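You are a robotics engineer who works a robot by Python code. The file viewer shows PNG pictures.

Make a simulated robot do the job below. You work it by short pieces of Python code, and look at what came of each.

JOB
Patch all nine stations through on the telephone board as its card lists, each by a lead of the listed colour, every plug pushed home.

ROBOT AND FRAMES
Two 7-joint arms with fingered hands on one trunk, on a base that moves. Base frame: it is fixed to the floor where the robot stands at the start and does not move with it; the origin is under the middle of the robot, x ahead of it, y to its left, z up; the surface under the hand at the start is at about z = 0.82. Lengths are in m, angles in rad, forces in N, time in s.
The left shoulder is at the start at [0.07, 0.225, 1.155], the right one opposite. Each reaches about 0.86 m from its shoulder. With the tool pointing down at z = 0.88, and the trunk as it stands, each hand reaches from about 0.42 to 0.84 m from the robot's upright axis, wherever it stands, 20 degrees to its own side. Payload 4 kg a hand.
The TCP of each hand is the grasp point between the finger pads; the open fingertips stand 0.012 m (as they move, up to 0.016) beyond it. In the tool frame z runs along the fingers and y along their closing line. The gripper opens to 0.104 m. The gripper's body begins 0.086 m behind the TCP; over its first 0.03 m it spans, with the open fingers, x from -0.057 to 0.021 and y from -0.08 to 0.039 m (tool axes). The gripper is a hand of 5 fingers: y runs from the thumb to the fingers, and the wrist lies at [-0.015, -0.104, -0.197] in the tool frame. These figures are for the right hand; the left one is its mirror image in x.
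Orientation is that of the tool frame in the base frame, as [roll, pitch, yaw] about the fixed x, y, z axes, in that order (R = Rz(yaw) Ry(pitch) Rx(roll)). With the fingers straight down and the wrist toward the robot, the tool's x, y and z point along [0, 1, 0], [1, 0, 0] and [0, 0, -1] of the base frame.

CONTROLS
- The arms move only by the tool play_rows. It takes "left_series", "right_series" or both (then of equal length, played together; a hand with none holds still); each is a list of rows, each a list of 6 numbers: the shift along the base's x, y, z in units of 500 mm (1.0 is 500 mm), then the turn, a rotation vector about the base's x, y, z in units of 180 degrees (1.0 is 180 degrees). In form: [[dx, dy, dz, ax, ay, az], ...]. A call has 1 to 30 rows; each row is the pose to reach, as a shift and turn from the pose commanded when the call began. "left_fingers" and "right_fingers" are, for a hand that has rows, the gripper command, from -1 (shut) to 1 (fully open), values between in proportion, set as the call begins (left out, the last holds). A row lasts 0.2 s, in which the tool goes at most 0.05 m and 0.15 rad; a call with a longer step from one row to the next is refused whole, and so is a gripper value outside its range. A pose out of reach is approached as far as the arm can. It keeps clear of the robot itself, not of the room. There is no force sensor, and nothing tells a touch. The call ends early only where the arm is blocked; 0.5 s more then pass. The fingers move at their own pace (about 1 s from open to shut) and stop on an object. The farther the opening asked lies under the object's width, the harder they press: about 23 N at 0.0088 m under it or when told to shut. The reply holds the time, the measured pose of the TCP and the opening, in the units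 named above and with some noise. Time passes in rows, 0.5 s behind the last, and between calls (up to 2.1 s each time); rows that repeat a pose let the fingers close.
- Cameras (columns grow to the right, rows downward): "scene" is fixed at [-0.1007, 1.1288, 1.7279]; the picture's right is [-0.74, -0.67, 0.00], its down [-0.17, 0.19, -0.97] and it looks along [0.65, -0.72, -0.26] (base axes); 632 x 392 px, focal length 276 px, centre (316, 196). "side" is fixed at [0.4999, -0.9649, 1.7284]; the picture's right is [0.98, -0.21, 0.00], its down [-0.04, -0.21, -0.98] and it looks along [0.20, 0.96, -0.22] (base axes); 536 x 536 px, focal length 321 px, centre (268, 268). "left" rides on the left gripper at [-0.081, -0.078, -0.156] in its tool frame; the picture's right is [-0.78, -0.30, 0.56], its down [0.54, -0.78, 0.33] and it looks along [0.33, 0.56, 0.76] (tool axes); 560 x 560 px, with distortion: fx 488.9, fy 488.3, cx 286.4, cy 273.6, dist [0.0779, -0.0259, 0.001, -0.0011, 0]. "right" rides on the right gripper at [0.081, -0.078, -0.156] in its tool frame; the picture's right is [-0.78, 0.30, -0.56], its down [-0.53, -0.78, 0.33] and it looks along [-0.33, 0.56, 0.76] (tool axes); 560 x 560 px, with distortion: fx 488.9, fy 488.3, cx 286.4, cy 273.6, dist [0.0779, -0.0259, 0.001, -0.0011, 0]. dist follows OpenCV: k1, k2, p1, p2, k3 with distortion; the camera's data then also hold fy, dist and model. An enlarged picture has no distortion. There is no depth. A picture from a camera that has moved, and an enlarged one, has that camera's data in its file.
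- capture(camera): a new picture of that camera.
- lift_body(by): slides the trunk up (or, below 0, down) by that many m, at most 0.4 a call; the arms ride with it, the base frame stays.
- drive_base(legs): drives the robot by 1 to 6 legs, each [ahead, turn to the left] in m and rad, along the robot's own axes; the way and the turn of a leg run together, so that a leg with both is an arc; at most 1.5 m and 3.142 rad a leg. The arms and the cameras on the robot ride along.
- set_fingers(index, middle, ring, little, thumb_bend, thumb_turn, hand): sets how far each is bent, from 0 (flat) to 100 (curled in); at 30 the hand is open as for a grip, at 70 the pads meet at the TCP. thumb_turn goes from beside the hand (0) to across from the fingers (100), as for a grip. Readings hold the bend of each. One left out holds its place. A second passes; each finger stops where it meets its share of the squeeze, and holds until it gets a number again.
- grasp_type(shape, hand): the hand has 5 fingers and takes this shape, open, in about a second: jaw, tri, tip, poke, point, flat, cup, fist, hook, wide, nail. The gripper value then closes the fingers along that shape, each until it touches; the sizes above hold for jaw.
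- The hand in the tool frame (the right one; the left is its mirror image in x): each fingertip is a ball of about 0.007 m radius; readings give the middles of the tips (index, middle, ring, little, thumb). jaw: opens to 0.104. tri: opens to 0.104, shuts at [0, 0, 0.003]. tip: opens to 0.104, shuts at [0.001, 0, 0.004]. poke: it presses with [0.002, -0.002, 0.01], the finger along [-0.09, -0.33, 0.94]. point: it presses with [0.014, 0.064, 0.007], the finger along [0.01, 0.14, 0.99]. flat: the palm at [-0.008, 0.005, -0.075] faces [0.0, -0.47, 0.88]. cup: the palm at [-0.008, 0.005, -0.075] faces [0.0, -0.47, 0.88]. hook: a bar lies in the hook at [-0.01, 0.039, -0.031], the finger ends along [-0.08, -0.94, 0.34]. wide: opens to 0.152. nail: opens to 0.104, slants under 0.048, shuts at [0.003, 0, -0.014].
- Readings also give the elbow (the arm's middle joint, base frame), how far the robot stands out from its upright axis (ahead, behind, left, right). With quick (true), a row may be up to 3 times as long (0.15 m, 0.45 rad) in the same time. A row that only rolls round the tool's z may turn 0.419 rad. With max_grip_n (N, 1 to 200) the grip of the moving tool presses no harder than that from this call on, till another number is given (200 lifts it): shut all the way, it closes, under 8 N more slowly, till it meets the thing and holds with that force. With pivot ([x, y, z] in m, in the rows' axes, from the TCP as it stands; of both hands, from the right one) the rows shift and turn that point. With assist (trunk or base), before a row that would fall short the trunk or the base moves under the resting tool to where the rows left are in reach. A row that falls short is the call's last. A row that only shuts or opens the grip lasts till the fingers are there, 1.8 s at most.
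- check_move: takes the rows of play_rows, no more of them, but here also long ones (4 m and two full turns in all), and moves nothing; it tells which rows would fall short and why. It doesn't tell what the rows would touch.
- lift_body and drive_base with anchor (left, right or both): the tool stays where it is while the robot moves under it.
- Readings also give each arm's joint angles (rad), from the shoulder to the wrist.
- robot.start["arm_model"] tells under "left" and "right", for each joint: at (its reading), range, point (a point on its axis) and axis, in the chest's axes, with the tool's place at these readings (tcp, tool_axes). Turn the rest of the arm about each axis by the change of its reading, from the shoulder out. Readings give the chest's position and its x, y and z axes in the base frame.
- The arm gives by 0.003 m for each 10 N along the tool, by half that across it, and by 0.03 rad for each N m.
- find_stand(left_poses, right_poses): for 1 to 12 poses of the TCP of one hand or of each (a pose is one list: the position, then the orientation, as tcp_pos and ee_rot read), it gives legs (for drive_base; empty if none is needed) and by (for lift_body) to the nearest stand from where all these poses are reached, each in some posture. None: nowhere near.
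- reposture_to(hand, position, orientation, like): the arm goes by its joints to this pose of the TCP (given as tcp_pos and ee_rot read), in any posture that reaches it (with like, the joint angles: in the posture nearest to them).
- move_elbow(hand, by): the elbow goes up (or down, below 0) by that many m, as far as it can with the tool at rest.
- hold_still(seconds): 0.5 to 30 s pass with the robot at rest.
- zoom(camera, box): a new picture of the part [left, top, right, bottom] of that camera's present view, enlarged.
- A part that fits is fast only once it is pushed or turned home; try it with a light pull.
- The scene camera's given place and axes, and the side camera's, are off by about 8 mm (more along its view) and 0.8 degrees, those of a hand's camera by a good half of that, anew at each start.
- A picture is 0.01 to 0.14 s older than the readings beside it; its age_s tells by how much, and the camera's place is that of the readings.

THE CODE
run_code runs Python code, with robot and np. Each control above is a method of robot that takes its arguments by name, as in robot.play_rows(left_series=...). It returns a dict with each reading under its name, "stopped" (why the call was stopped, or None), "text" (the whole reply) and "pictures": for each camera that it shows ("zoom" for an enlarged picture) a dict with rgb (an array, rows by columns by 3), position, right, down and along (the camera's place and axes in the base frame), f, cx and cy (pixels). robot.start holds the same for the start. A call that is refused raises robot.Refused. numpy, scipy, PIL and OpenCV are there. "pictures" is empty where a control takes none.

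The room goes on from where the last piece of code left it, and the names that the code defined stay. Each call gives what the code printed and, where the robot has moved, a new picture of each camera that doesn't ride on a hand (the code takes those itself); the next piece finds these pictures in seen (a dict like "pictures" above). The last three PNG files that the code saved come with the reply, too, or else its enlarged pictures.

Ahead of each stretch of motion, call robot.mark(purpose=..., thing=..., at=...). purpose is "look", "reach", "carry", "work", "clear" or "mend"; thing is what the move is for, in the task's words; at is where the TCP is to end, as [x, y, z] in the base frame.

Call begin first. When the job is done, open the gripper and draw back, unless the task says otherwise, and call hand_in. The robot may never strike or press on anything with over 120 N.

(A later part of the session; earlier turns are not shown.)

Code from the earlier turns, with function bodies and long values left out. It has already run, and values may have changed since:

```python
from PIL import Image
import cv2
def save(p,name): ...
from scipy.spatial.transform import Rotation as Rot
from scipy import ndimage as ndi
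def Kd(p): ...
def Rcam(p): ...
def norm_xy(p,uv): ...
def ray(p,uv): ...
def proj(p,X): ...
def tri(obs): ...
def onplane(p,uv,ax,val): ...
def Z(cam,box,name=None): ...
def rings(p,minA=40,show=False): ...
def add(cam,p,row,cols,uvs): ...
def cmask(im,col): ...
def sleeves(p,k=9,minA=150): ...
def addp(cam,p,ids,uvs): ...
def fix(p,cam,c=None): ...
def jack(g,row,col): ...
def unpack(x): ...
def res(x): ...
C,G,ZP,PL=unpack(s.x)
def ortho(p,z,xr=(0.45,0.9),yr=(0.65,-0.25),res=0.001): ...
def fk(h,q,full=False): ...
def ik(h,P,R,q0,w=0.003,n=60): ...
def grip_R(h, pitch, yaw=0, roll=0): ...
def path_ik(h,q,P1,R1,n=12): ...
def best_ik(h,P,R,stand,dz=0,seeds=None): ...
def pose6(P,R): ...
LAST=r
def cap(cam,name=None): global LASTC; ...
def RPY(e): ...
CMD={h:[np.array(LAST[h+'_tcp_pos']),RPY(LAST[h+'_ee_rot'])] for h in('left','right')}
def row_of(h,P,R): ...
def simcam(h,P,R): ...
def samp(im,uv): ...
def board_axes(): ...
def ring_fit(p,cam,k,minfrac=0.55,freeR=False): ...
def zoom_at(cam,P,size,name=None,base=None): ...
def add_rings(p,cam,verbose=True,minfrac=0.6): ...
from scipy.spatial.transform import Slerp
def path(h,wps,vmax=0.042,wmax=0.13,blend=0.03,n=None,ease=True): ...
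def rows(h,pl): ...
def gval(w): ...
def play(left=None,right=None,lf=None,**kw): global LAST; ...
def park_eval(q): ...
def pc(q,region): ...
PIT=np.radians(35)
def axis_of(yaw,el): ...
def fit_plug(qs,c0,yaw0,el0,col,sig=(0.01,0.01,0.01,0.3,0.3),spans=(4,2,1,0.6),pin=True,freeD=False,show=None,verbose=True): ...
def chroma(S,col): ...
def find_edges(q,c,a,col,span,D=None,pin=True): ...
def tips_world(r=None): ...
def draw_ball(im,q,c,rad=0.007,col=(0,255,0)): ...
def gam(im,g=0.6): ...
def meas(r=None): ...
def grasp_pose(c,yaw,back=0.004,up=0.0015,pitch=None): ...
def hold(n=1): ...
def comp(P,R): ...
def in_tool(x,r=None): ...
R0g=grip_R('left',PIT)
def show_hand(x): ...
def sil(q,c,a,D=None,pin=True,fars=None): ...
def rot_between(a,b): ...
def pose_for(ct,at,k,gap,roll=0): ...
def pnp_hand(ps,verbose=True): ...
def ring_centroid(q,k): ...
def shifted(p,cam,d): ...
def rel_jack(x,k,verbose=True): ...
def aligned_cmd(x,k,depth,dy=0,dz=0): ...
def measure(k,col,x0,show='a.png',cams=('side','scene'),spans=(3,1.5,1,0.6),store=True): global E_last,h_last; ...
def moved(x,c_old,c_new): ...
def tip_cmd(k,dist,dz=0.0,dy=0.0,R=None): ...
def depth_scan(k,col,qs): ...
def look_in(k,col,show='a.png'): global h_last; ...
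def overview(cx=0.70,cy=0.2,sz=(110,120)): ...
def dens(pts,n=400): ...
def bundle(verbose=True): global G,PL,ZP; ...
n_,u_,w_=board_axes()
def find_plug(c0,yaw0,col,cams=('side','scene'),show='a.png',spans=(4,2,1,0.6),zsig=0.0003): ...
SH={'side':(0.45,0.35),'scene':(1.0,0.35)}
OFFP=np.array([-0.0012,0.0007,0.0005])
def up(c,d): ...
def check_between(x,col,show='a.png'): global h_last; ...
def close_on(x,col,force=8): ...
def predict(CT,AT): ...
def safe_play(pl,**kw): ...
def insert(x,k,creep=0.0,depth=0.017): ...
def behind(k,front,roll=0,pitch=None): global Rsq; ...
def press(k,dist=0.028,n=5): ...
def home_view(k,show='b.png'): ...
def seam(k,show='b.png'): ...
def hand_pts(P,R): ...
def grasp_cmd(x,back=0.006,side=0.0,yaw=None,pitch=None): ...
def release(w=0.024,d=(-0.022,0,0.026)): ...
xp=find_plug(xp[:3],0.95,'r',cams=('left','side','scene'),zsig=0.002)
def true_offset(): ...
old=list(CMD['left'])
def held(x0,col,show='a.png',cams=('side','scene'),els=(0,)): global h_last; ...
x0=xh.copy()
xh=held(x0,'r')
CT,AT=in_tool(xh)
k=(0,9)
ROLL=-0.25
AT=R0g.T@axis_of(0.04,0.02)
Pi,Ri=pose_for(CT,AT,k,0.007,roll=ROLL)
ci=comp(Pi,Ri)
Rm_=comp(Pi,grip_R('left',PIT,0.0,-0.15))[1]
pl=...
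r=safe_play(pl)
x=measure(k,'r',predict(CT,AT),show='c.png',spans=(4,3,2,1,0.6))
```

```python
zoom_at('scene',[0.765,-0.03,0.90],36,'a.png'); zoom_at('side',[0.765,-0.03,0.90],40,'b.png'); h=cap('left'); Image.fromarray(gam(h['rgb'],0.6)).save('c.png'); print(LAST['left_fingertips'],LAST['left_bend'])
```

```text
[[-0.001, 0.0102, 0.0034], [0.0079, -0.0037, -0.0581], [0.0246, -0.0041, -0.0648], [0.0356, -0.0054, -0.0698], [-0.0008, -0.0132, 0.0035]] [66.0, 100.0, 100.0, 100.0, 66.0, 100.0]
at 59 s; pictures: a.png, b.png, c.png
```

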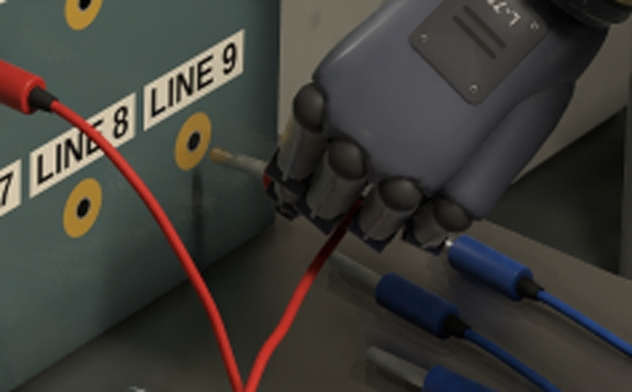

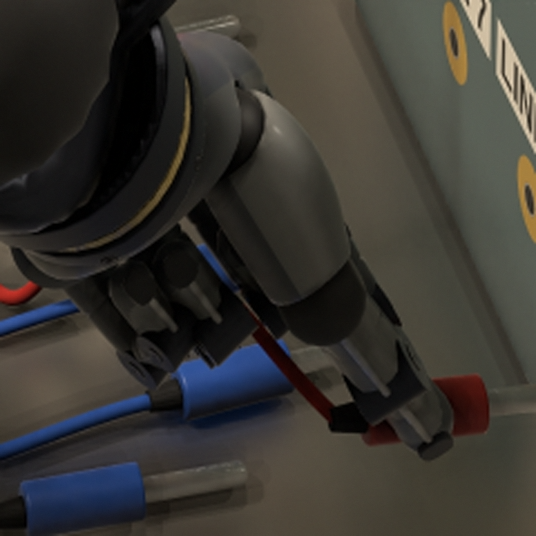

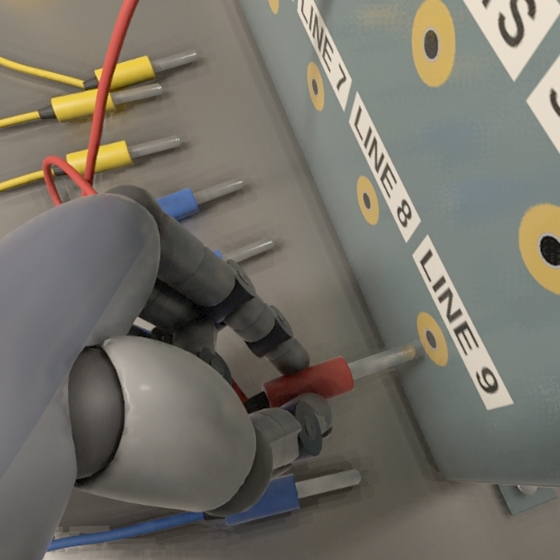

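```python
def insert(x,k,creep=0.0,depth=0.0145):
    x=x.copy(); x[4]+=creep; x[2]+=creep*0.006
    a0=aligned_cmd(x,k,-0.004); a=aligned_cmd(x,k,-0.0015); b=a[0]+n_*(depth+0.0015)
    far=rel_jack(x,k,False)[0]<-0.0045
    pl=([a0] if far else [])+[a]+[(a[0]+(b-a[0])*s,a[1]) for s in(0.18,0.45,0.78,1)]
    return safe_play(pl)
robot.mark(purpose='work',thing='red plug into LINE 9',at=(jack(G,*k)+[-0.036,0,0.003]).tolist())
r=insert(x,k); print(r['left_fingertips'][0],r['left_fingertips'][4])
qs=look_in(k,'r')
```

```text
t 61.1 stopped None tcp [ 0.8121 -0.0568  0.8843] err mm [-2.7  0.7  0.7] mrad [-5. -1.  1.] w 0.0085 q [0.76, -0.03, -0.7, 1.13, -0.24, -1.52, 2.42] chest z 1.2358
[-0.001, 0.0102, 0.0034] [-0.0008, -0.0132, 0.0035]
left [(np.float64(50.7), np.float64(18.7)), (np.float64(5.0), np.float64(-0.0))]; side [(np.float64(70.2), np.float64(62.5)), (np.float64(52.5), np.float64(44.2)), (np.float64(31.7), np.float64(19.7)), (np.float64(4.7), np.float64(-0.0))]; scene [(np.float64(63.2), np.float64(60.7)), (np.float64(10.0), np.float64(-0.0))];
at 61 s; pictures: scene, side, a.png
```

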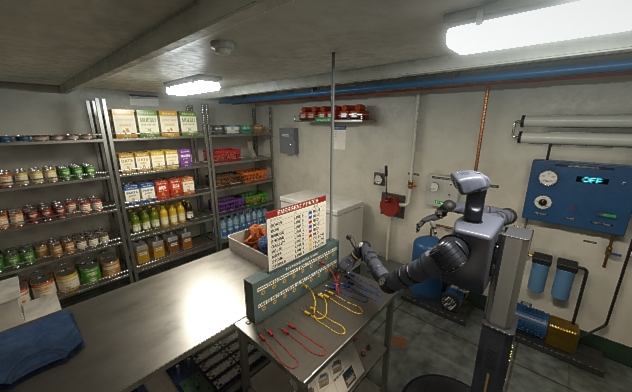

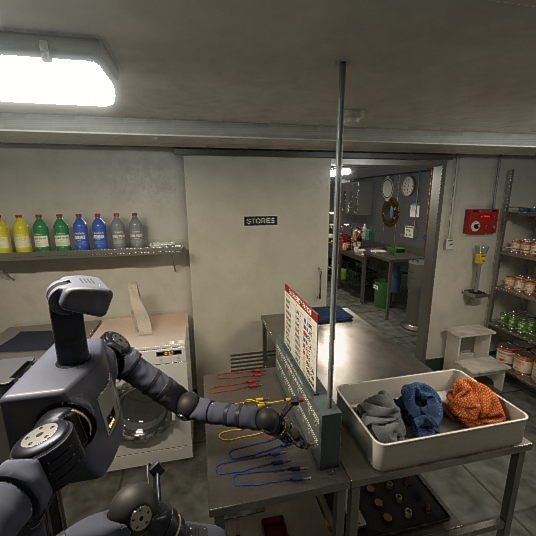

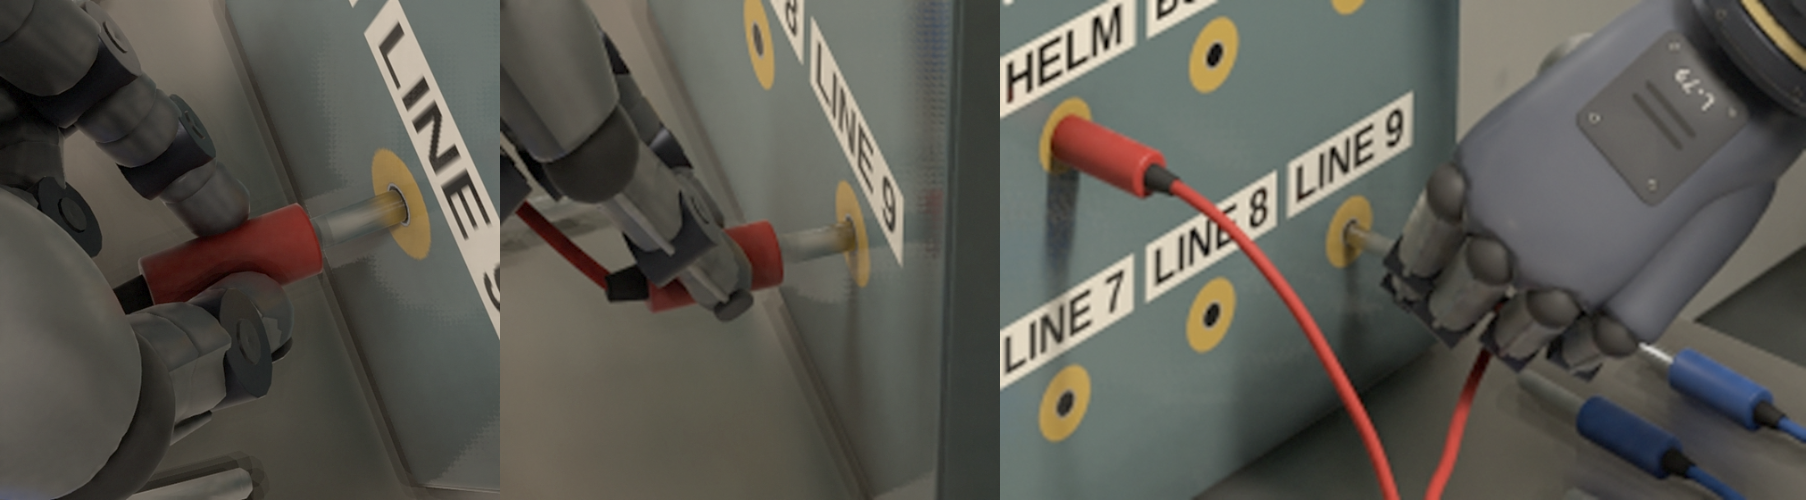

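```python
def front_of(k,col,qs):
    ss,prof=depth_scan(k,col,qs[:1]); lab,m=ndi.label(ndi.binary_closing(prof[0],iterations=3))
    segs=[(-ss[lab==i].min(),-ss[lab==i].max()) for i in range(1,m+1)]
    segs=[s for s in segs if 0.026<s[0]-s[1]<0.037]
    return None if not segs else (segs[-1][0]+segs[-1][1])/2-0.016
r=behind(k,0.019,roll=ROLL,pitch=np.radians(37)); print(tips_world()[[0,4]]-jack(G,*k))
qs=look_in(k,'r'); f=front_of(k,'r',qs); print(f)
if f is not None and 0.016<f<0.022:
    r=press(k,0.0275); print(tips_world()[[0,4]]-jack(G,*k)); home_view(k,'b.png'); seam(k,'c.png')
```

```text
t 63.0 stopped None tcp [ 0.7905 -0.0592  0.8827] err mm [-0.8  1.5  0.6] mrad [ 1. -2. -1.] w 0.02 q [0.76, -0.02, -0.74, 1.18, -0.21, -1.64, 2.47] chest z 1.2347
[[-0.0575  0.0181 -0.0063]
 [-0.0577 -0.0178  0.004 ]]
left [(np.float64(64.2), np.float64(58.7)), (np.float64(52.2), np.float64(19.2)), (np.float64(6.2), np.float64(-0.0))]; side [(np.float64(53.5), np.float64(19.7)), (np.float64(4.5), np.float64(-0.0))]; scene [(np.float64(46.5), np.float64(20.0)), (np.float64(10.2), np.float64(-0.0))]; 
0.019749999999999962
t 65.6 stopped None tcp [ 0.813  -0.0582  0.8823] err mm [-8.2  2.2  0.2] mrad [1. 5. 2.] w 0.004 q [0.87, -0.02, -0.84, 1.03, -0.08, -1.58, 2.54] chest z 1.2356
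[[-0.0344  0.01   -0.0036]
 [-0.0351 -0.0083  0.0004]]
px/mm 15.5
at 66 s; pictures: scene, side, a.png, b.png, c.png
```

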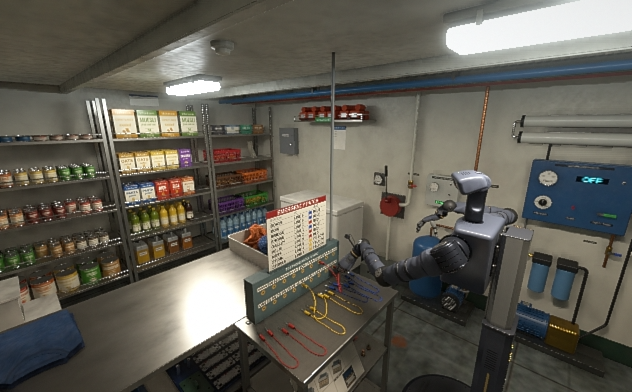

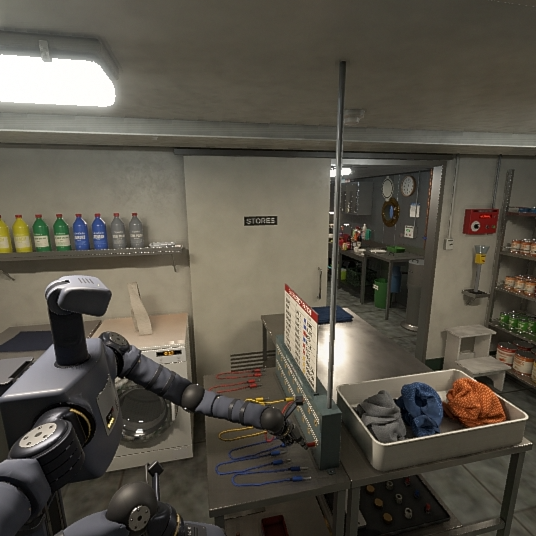

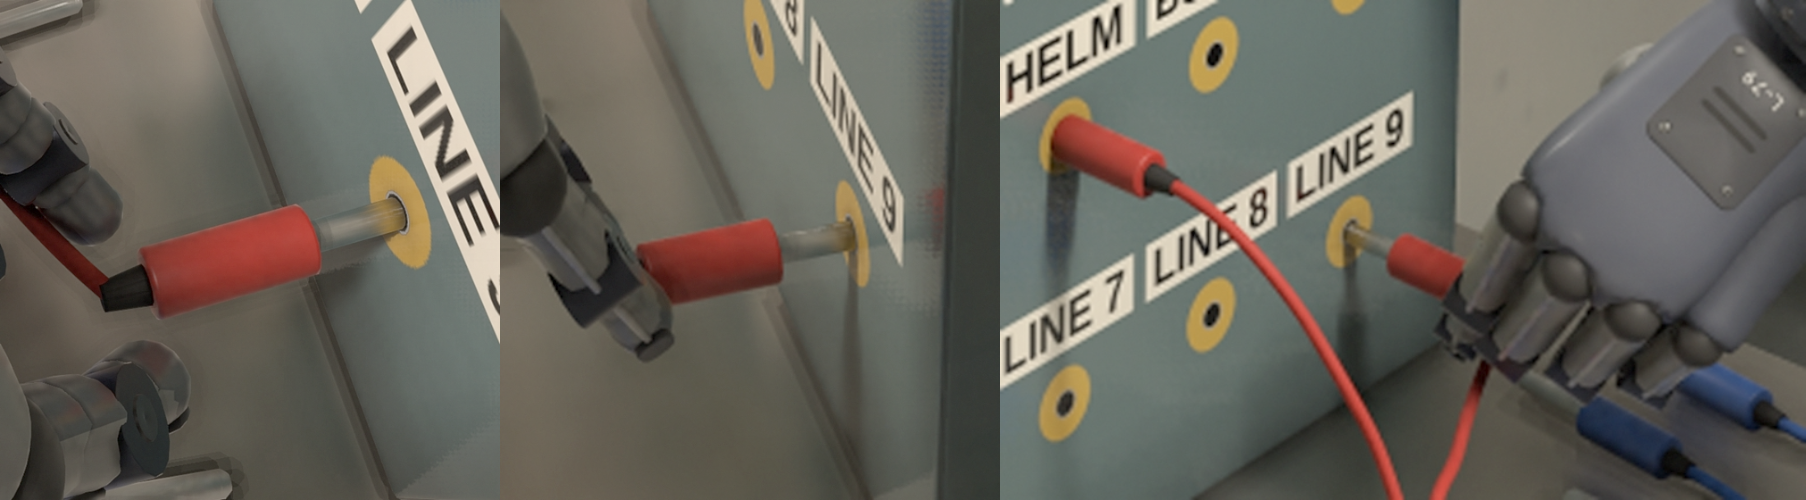

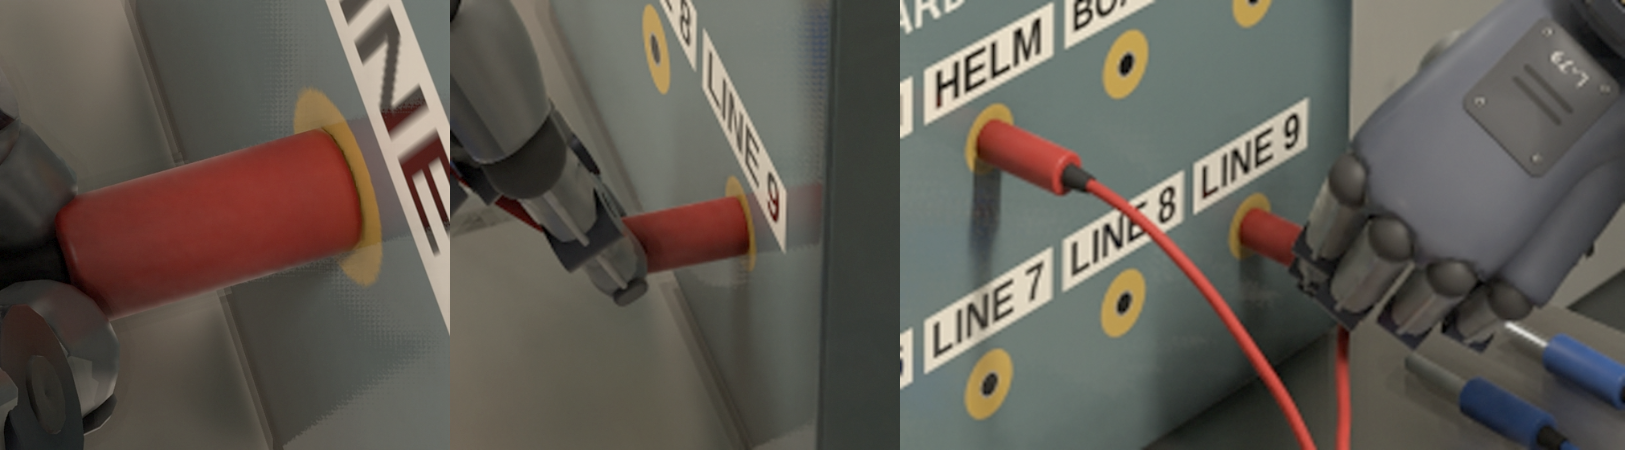

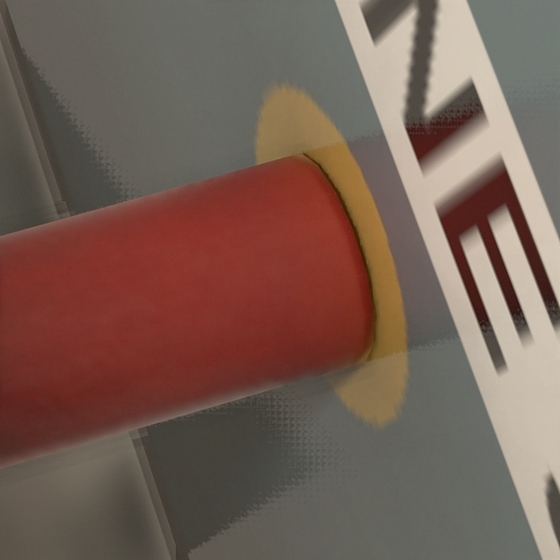

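```python
c=tuple(CMD['left']); R1=comp(c[0],grip_R('left',PIT,-0.05,-0.1))[1]
robot.mark(purpose='clear',thing='red plug in LINE 9',at=(c[0]+[-0.03,0,0.06]).tolist())
r=safe_play([up(c,[-0.008,0,0.001]),up(c,[-0.011,0,0.018]),(c[0]+[-0.02,0,0.045],Slerp([0,1],Rot.from_matrix([c[1],R1]))(0.6).as_matrix()),(c[0]+[-0.03,0,0.06],R1)],lf=gval(0.022))
oa,ob=overview(0.73,0.05,(80,80)); h=cap('left'); Image.fromarray(gam(h['rgb'],0.7)).save('c.png')
```

```text
t 66.9 stopped None tcp [ 0.7908 -0.0594  0.9435] err mm [-0.4  1.   1.4] mrad [-4.  3.  3.] w 0.0225 q [0.92, 0.02, -0.91, 1.23, -0.09, -1.81, 2.41] chest z 1.2359
at 67 s; pictures: scene, side, a.png, b.png, c.png
```

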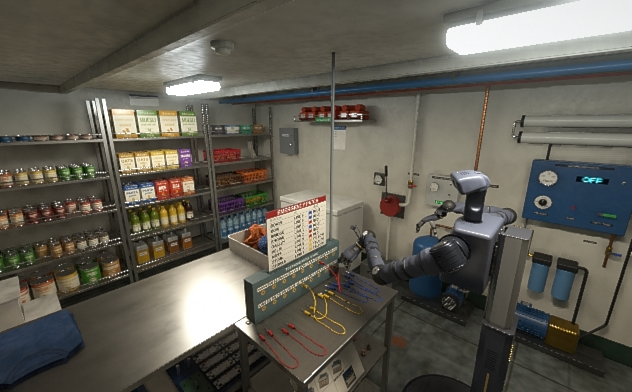

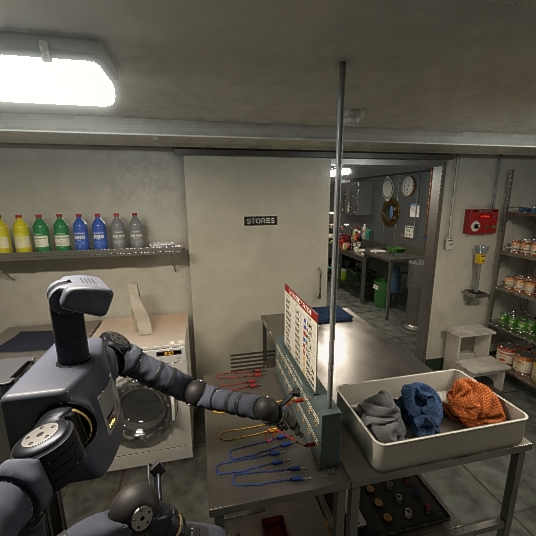

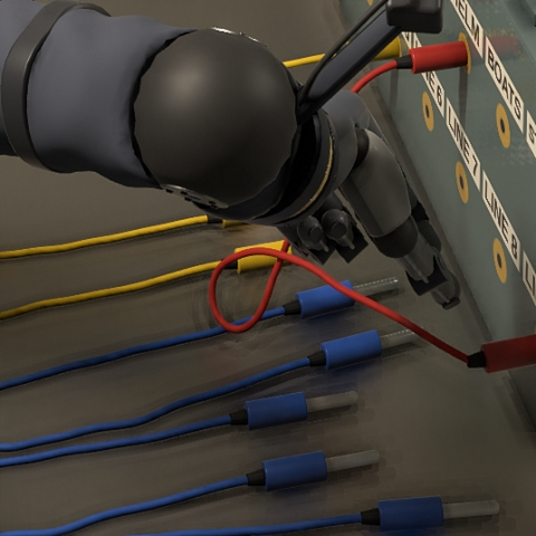

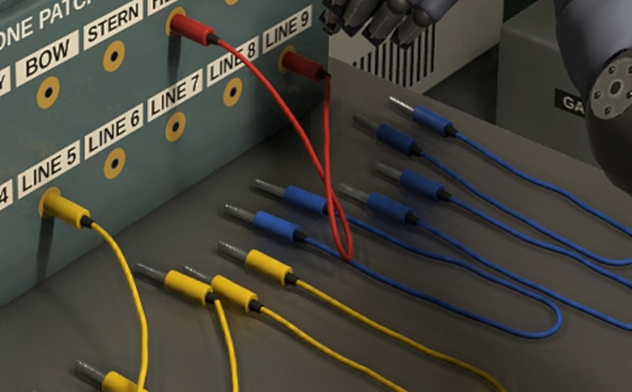

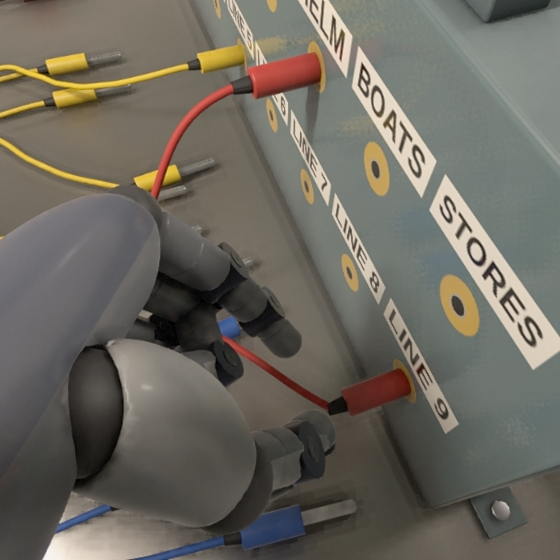

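```python
def fastproj(q,P):
    K,dd=Kd(q); Xc=(P-q['position'])@Rcam(q); z=np.maximum(Xc[:,2],1e-3); n=Xc[:,:2]/z[:,None]; r2=(n**2).sum(1); f=1+dd[0]*r2+dd[1]*r2*r2
    return np.c_[n[:,0]*f*K[0,0]+K[0,2],n[:,1]*f*K[1,1]+K[1,2]]
def carve(yr,xr=(0.56,0.835),name='a.png',extra=(),marks=(),cols='ryb'):
    cy=np.mean(yr); span=yr[1]-yr[0]; S0=robot.start['pictures']
    qs=[shifted(zoom_at('side',[np.mean(xr),cy,0.88],int(max(100,span*230)),None,S0['side']),'side',(0.2,0.2)),shifted(zoom_at('scene',[np.mean(xr),cy,0.88],int(max(115,span*330)),None,S0['scene']),'scene',(0.4,0.2))]+list(extra)
    st=0.002; xs=np.arange(*xr,st); ys=np.arange(*yr,st); zs=np.arange(0.821,0.985,st)
    P=np.stack(np.meshgrid(xs,ys,zs,indexing='ij'),-1).reshape(-1,3); out={}
    for col in cols:
        idx=np.arange(len(P))
        for q in qs:
            m=cmask(q['rgb'],col); uv=np.round(fastproj(q,P[idx])).astype(int); H,W=m.shape
            ins=(uv[:,0]>=0)&(uv[:,0]<W)&(uv[:,1]>=0)&(uv[:,1]<H); ok=np.zeros(len(idx),bool); ok[ins]=m[uv[ins,1],uv[ins,0]]; idx=idx[ok]
        out[col]=P[idx]
    sc=2200; W=int(span*sc); H=int((0.86-xr[0])*sc); im=np.full((H,W,3),255,np.uint8)
    px=lambda p:(int((yr[1]-p[1])*sc),int((0.86-p[0])*sc))
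    for g in np.arange(0.5,0.86,0.05): cv2.line(im,px((g,yr[1])),px((g,yr[0])),(215,215,215)); cv2.putText(im,'%.2f'%g,(2,px((g,0))[1]-2),0,0.4,(0,0,0))
    for g in np.arange(-0.2,0.6,0.05): cv2.line(im,px((0.86,g)),px((0.5,g)),(215,215,215)); cv2.putText(im,'%.2f'%g,(px((0,g))[0]+2,H-4),0,0.4,(0,0,0))
    for c in range(1,10): J=jack(G,0,c); cv2.putText(im,str(c),px(J),0,0.5,(0,0,0))
    allp=sorted([(p[2],col,p) for col in out for p in out[col]],key=lambda t:t[0])
    for z,col,p in allp:
        t=np.clip((z-0.825)/0.14,0,1)**0.6; base={'r':(255,0,0),'y':(235,190,0),'b':(0,70,255)}[col]
        cv2.circle(im,px(p),2,tuple(int(b*(1-0.0*t)+(255-b)*0.75*(1-t)) if t<0.25 else int(b*(1.15-0.85*t)) for b in base),-1)
    for col in out:
        Q=out[col]; Q=Q[(Q[:,2]>0.842)&(Q[:,0]<0.80)]; done=[]
        for p in Q[np.argsort(-Q[:,2])]:
            if all(np.linalg.norm(p-d)>0.028 for d in done): done.append(p); cv2.putText(im,'%d'%round((p[2]-0.82)*1000),(px(p)[0]+5,px(p)[1]),0,0.42,(0,120,0),1)
    for m in marks: cv2.drawMarker(im,px(m),(255,0,255))
    Image.fromarray(im).save(name); return out,qs
out,qs=carve((-0.17,0.25))
```

```text
at 67 s; pictures: a.png
```

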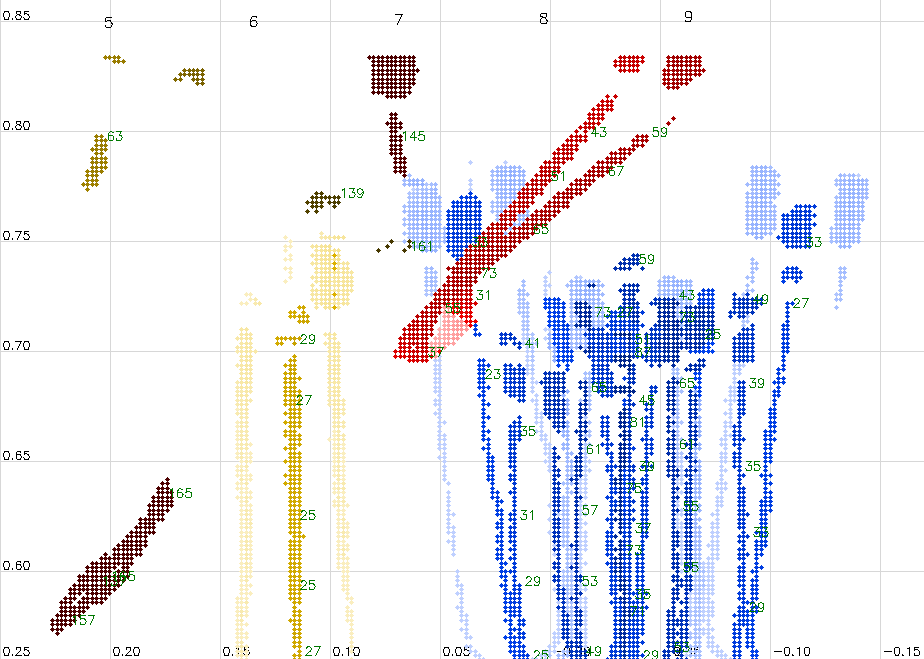

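```python
ZG=0.8305
xp=find_plug(np.r_[PL[12],ZP],0.11,'b',show=None)
g=grasp_cmd(xp,back=0.004); c=tuple(CMD['left']); hv=up(g,[0,0.0,0.021])
robot.mark(purpose='reach',thing='blue lead for ENGINE, first plug',at=g[0].tolist())
pl=path('left',[(np.array([0.772,-0.04,1.01]),c[1]),(np.array([0.756,0.125,1.01]),g[1]),(np.array([0.754,0.132,0.88]),g[1]),up(g,[0,0.045,0.023]),hv],blend=0.025,vmax=0.04); print(len(pl))
r=safe_play(pl,lf=gval(0.024))
oa,ob=overview(0.73,0.05,(70,70)); h=cap('left'); Image.fromarray(gam(h['rgb'],0.7)).save('c.png')
```

```text
plug [0.7632 0.0575 0.8291] yaw 0.115 el -0.016 sd mm [0.05 0.05 0.04] [0.002 0.002] n [71, 68] inl 87 
13
t 70.0 stopped None tcp [0.7567 0.0578 0.8498] err mm [-1.3  0.9 -1.7] mrad [ 0.  1. -0.] w 0.0243 q [0.65, 0.13, -0.74, 1.28, -0.36, -1.74, 2.4] chest z 1.2353
at 70 s; pictures: scene, side, a.png, b.png, c.png
```

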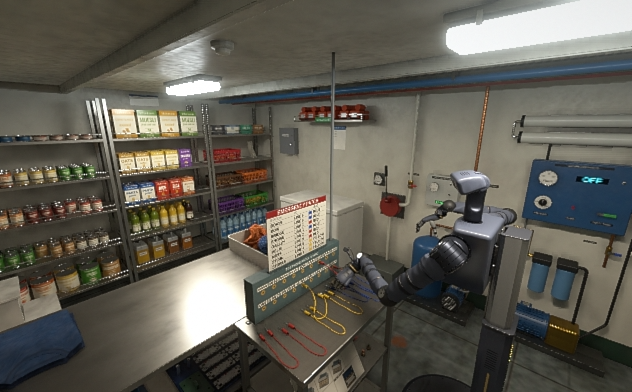

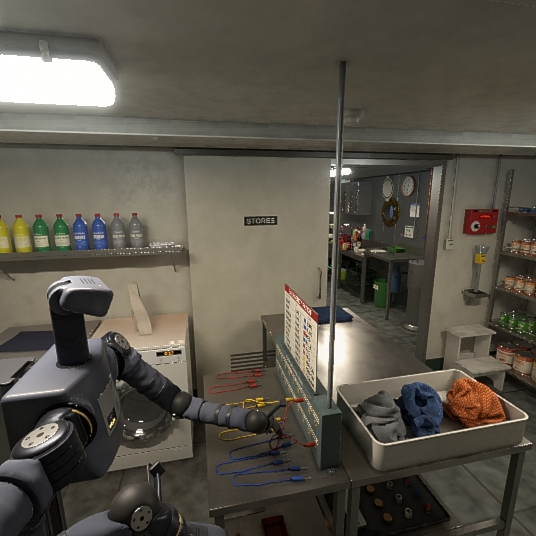

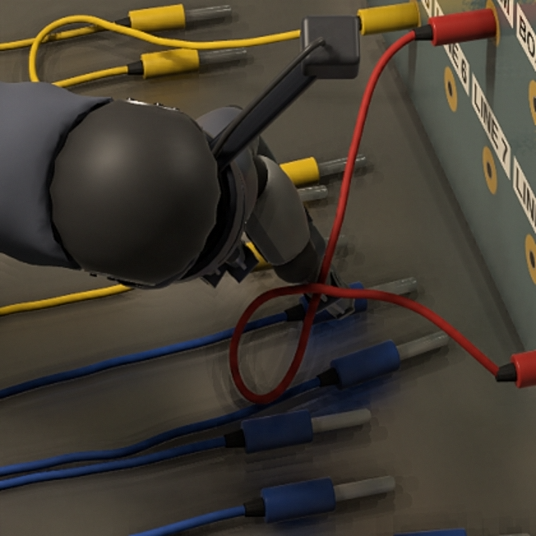

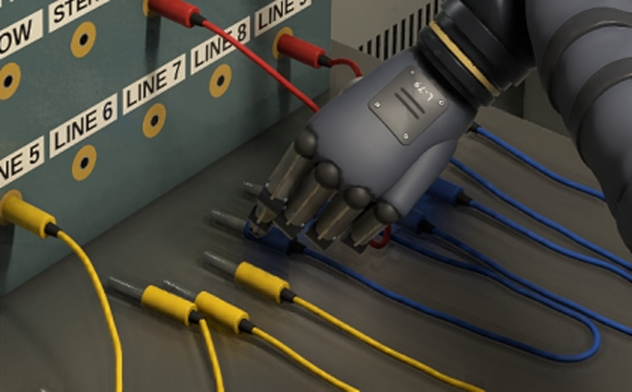

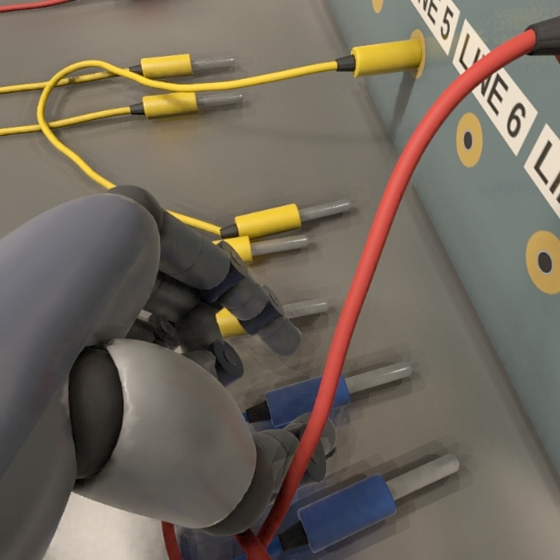

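```python
ZT=0.8312  # true TCP height for a grip
def descend(xp,col,back=0.004,side=0.0,yaw=None,pitch=None,cams=('left','scene','side'),refit=True,n=2):
    o=true_offset(); o=np.clip(o,-0.004,0.004); print('offset',np.round(o*1000,1))
    if refit: xp=find_plug(xp[:3],xp[3],col,cams=cams,show='b.png',spans=(3,2,1,0.6))
    g=grasp_cmd(xp,back=back,side=side,yaw=yaw,pitch=pitch); o=0.75*o+0.25*OFFP
    g=(np.array([g[0][0]+OFFP[0]-o[0],g[0][1]+OFFP[1]-o[1],ZT-o[2]]),g[1])
    r=safe_play(path('left',[g],n=n)); print(tips_world()[[0,4]])
    return xp,check_between(xp,col)
xp,xh=descend(xp,'b',cams=('left','scene'))
c_,a_=in_tool(xh); cc=R0g@c_
if abs(cc[1])<0.004 and LAST['left_tcp_pos'][2]<0.8328:
    xh=close_on(xp,'b')
```

```text
pnp [(0, 6), (0, 7)] [ 2.2  0.3 -1.   0.1 -0.4 -1.4] res px 0.1
offset [-1.1  0.8 -0.2]
plug [0.763  0.0576 0.8283] yaw 0.114 el 0.009 sd mm [0.03 0.06 0.13] [0.002 0.004] n [60, 36] inl 72 
t 71.3 stopped None tcp [0.7579 0.0571 0.8311] err mm [ 0.2  0.3 -0.1] mrad [-1. -0. -1.] w 0.0244 q [0.63, 0.12, -0.74, 1.23, -0.37, -1.69, 2.43] chest z 1.2353
[[0.759  0.0769 0.8288]
 [0.7618 0.0374 0.8291]]
in hand (fwd,left,up mm from TCP) [ 5.3  -0.14 -2.84] axis [ 1.     0.01  -0.011] tipmid [ 2.5 -0.2 -2.2]
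t 72.0 stopped None tcp [0.7579 0.0576 0.8315] err mm [0.2 0.8 0.3] mrad [1. 0. 0.] w 0.0092 q [0.63, 0.12, -0.74, 1.23, -0.37, -1.69, 2.43] chest z 1.2353
[-0.0001, 0.0118, 0.0045] [-0.0007, -0.0141, 0.0026]
in hand (fwd,left,up mm from TCP) [ 6.76 -2.87 -3.32] axis [ 1.     0.004 -0.011] tipmid [ 2.4 -1.2 -2.7]
at 72 s; pictures: scene, side, b.png, a.png
```

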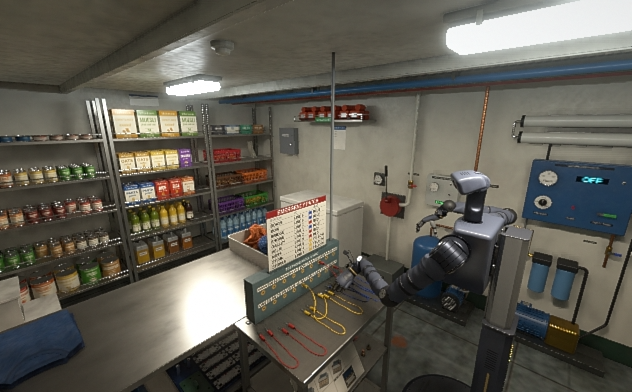

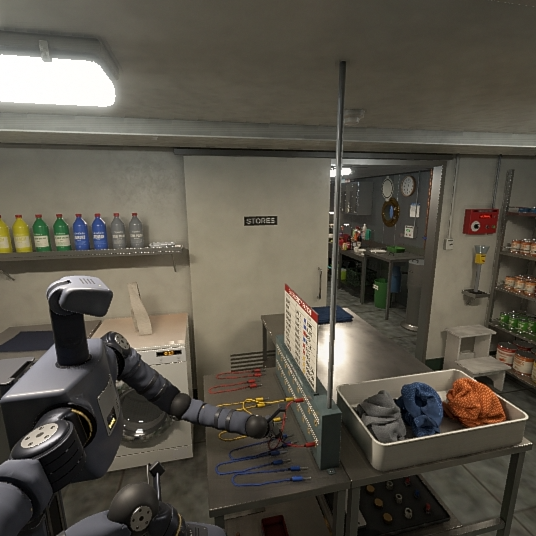

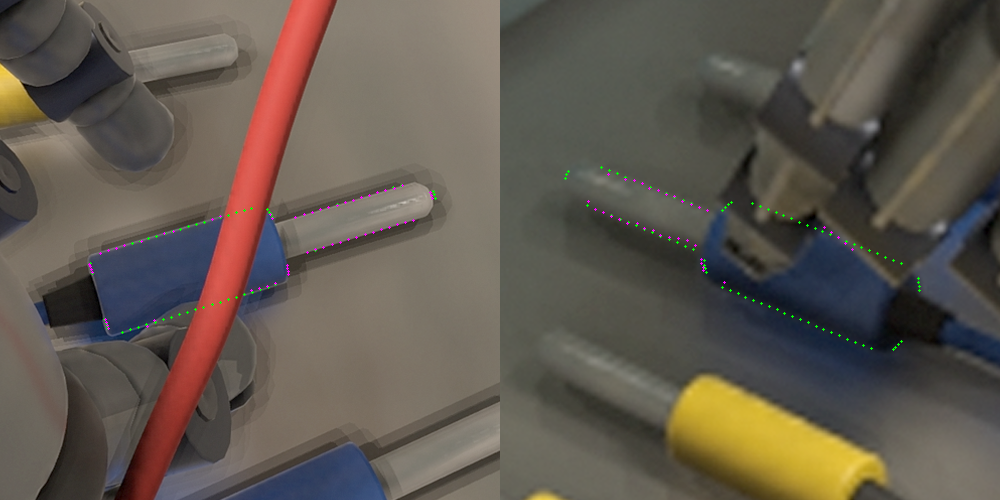

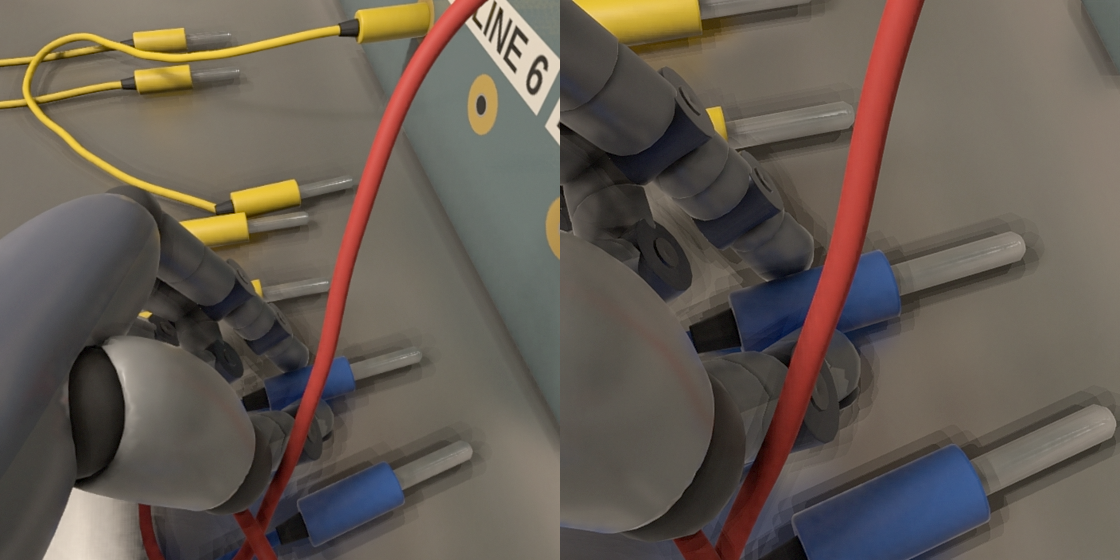

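```python
CT=R0g.T@np.array([0.0065,-0.0015,-0.0035]); AT=R0g.T@axis_of(-0.02,0.04); k=(1,3)
Pi,Ri=pose_for(CT,AT,k,0.007); ci=comp(Pi,Ri); c=tuple(CMD['left'])
robot.mark(purpose='carry',thing='blue lead, plug for ENGINE',at=Pi.tolist())
pl=path('left',[up(c,[0,0.003,0.028]),up(c,[-0.005,0.06,0.06]),(np.array([0.75,0.17,0.99]),ci[1]),(np.array([0.76,0.28,0.995]),ci[1]),up(ci,[-0.012,-0.004,0.003]),ci],blend=0.015,vmax=0.036); print(len(pl))
r=safe_play(pl)
x=measure(k,'b',predict(CT,AT),show='c.png',spans=(4,3,2,1,0.6)); show_hand(x); overview(0.72,0.17);
```

```text
12
t 75.0 stopped None tcp [0.7867 0.3353 0.9709] err mm [-1.2  0.1  1.2] mrad [ 0. -4. -2.] w 0.0014 q [0.72, 0.62, -0.39, 1.38, 0.01, -1.51, 1.88] chest z 1.2355
pnp [(0, 3), (1, 3), (0, 1), (1, 1), (1, 2), (1, 1), (1, 2), (0, 3), (1, 3), (1, 4)] [ 1.6  1.  -0.   0.  -0.2  0.1] res px 0.9
plug [0.7929 0.3323 0.9647] yaw -0.087 el 0.049 sd mm [0.06 0.08 0.11] [0.003 0.004] n [52, 57, 19] inl 102 
tip rel jack mm (in,left,up) [-7.5  -6.71  0.57] yaw -0.097 el 0.049
in hand (fwd,left,up mm from TCP) [ 6.36 -3.13 -5.93] axis [ 0.99  -0.115  0.087] tipmid [ 3.3 -2.1 -3.4]
at 76 s; pictures: scene, side, c.png, a.png, b.png
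```

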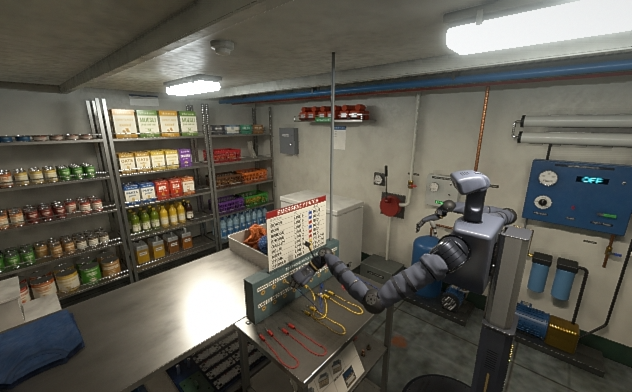

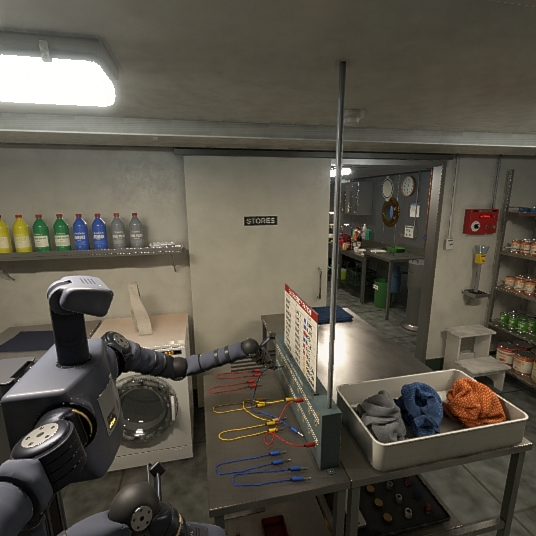

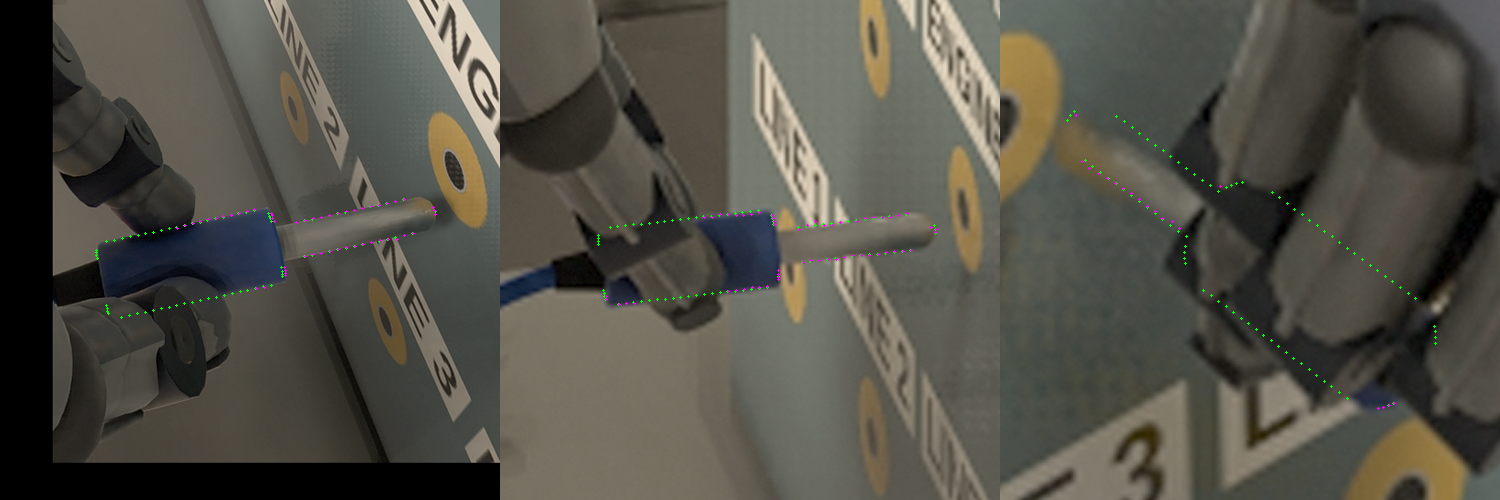

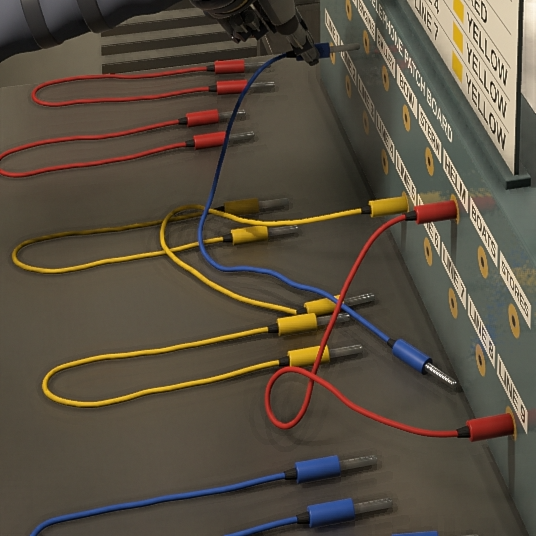

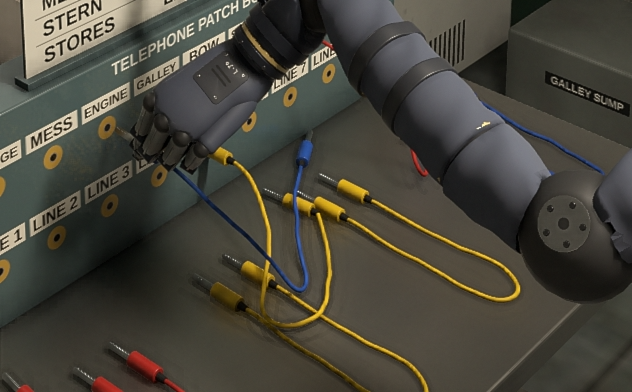

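```python
print(LAST['left_fingertips'])
best=[]
for dz,de in[(0,0),(-0.0015,0),(-0.001,-0.03),(-0.002,-0.04)]:
    x0=x.copy(); x0[2]+=dz; x0[1]+=-dz*0.6; x0[4]+=de; x0[3]-=de*0.6
    x1=fit_plug(QS,x0[:3],x0[3],x0[4],'b',spans=(2,1.5,1,0.6),show='a.png'); rel_jack(x1,k)
```

```text
[[-0.0017, 0.0092, 0.0051], [0.008, -0.0022, -0.0581], [0.0253, -0.0033, -0.0648], [0.0376, -0.0053, -0.0702], [0.0001, -0.0134, 0.0042]]
plug [0.793  0.3323 0.9648] yaw -0.085 el 0.047 sd mm [0.07 0.08 0.11] [0.003 0.004] n [52, 58, 21] inl 105 
tip rel jack mm (in,left,up) [-7.43 -6.67  0.51] yaw -0.095 el 0.047
plug [0.7934 0.3323 0.9647] yaw -0.088 el 0.052 sd mm [0.04 0.08 0.08] [0.003 0.003] n [50, 58, 20] inl 97 
tip rel jack mm (in,left,up) [-6.98 -6.76  0.64] yaw -0.098 el 0.052
plug [0.7934 0.3323 0.9647] yaw -0.088 el 0.051 sd mm [0.04 0.08 0.09] [0.003 0.003] n [52, 58, 20] inl 99 
tip rel jack mm (in,left,up) [-6.99 -6.76  0.64] yaw -0.098 el 0.051
plug [0.7934 0.3323 0.9647] yaw -0.087 el 0.051 sd mm [0.04 0.08 0.08] [0.003 0.003] n [52, 58, 20] inl 100 
tip rel jack mm (in,left,up) [-6.99 -6.75  0.64] yaw -0.097 el 0.051
at 76 s; pictures: a.png
```

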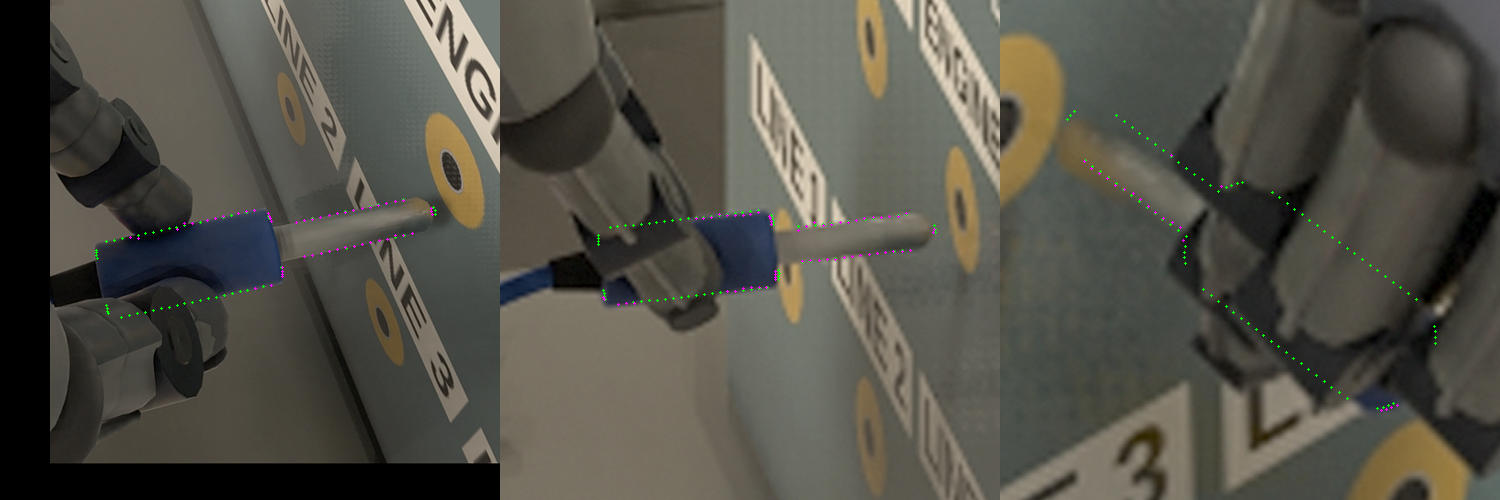

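```python
for nm,q in zip(('left','side','scene'),QS): print(nm,np.round(ring_centroid(q,k),2),round(q['f']/((jack(G,*k)-q['position'])@q['along'])/1000,2))
def pin_offsets(q,x,span=0.004,plot=None):
    """sideways offset (m) of the pin from the model in picture q, by both edges together, for near and far half"""
    a=axis_of(*x[3:5]); v=q['position']-x[:3]; e1=v-(v@a)*a; e1/=np.linalg.norm(e1); e2=np.cross(a,e1)
    ts=np.arange(-span-0.005,span+0.005,0.00005); out=[]
    for s0,s1 in[(0.020,0.030),(0.030,0.040)]:
        ss=np.linspace(s0,s1,14); P=x[:3]+ss[:,None,None]*a+ts[None,:,None]*e2
        S=samp(q['rgb'],proj(q,P.reshape(-1,3))).reshape(len(ss),len(ts),3)
        g=np.linalg.norm(np.median(ndi.gaussian_filter1d(S,3,order=1,axis=1),0),axis=1); w=int(round(0.00313/0.00005))
        sc=np.sqrt(g[:-2*w]*g[2*w:]); tt=ts[w:-w]; m=np.abs(tt)<span; j=np.argmax(sc*m); out.append((tt[j],sc[j]))
    return np.array(out),e2
for nm,q in zip(('left','side','scene'),QS):
    o,e2=pin_offsets(q,x); print(nm,np.round(o[:,0]*1000,2),np.round(o[:,1],2),e2)
Image.fromarray(np.hstack([cv2.resize(gam(q['rgb'],0.7),(int(560*q['rgb'].shape[1]/q['rgb'].shape[0]),560)) for q in QS])).save('a.png')
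```

```text
left [ 0.17 -0.39] 5.81
side [-0.42 -0.72] 2.89
scene [-0.2  -0.09] 2.87
left [-0.   0.8] [4.04 0.8 ] [-0.0634 -0.9293 -0.3638]
side [-0.   -0.05] [3.33 2.31] [-0.0014 -0.505  -0.8631]
scene [-1.5  -1.75] [1.2  0.98] [-0.0981 -0.7428  0.6623]
at 76 s; pictures: none, as the robot has not moved
```

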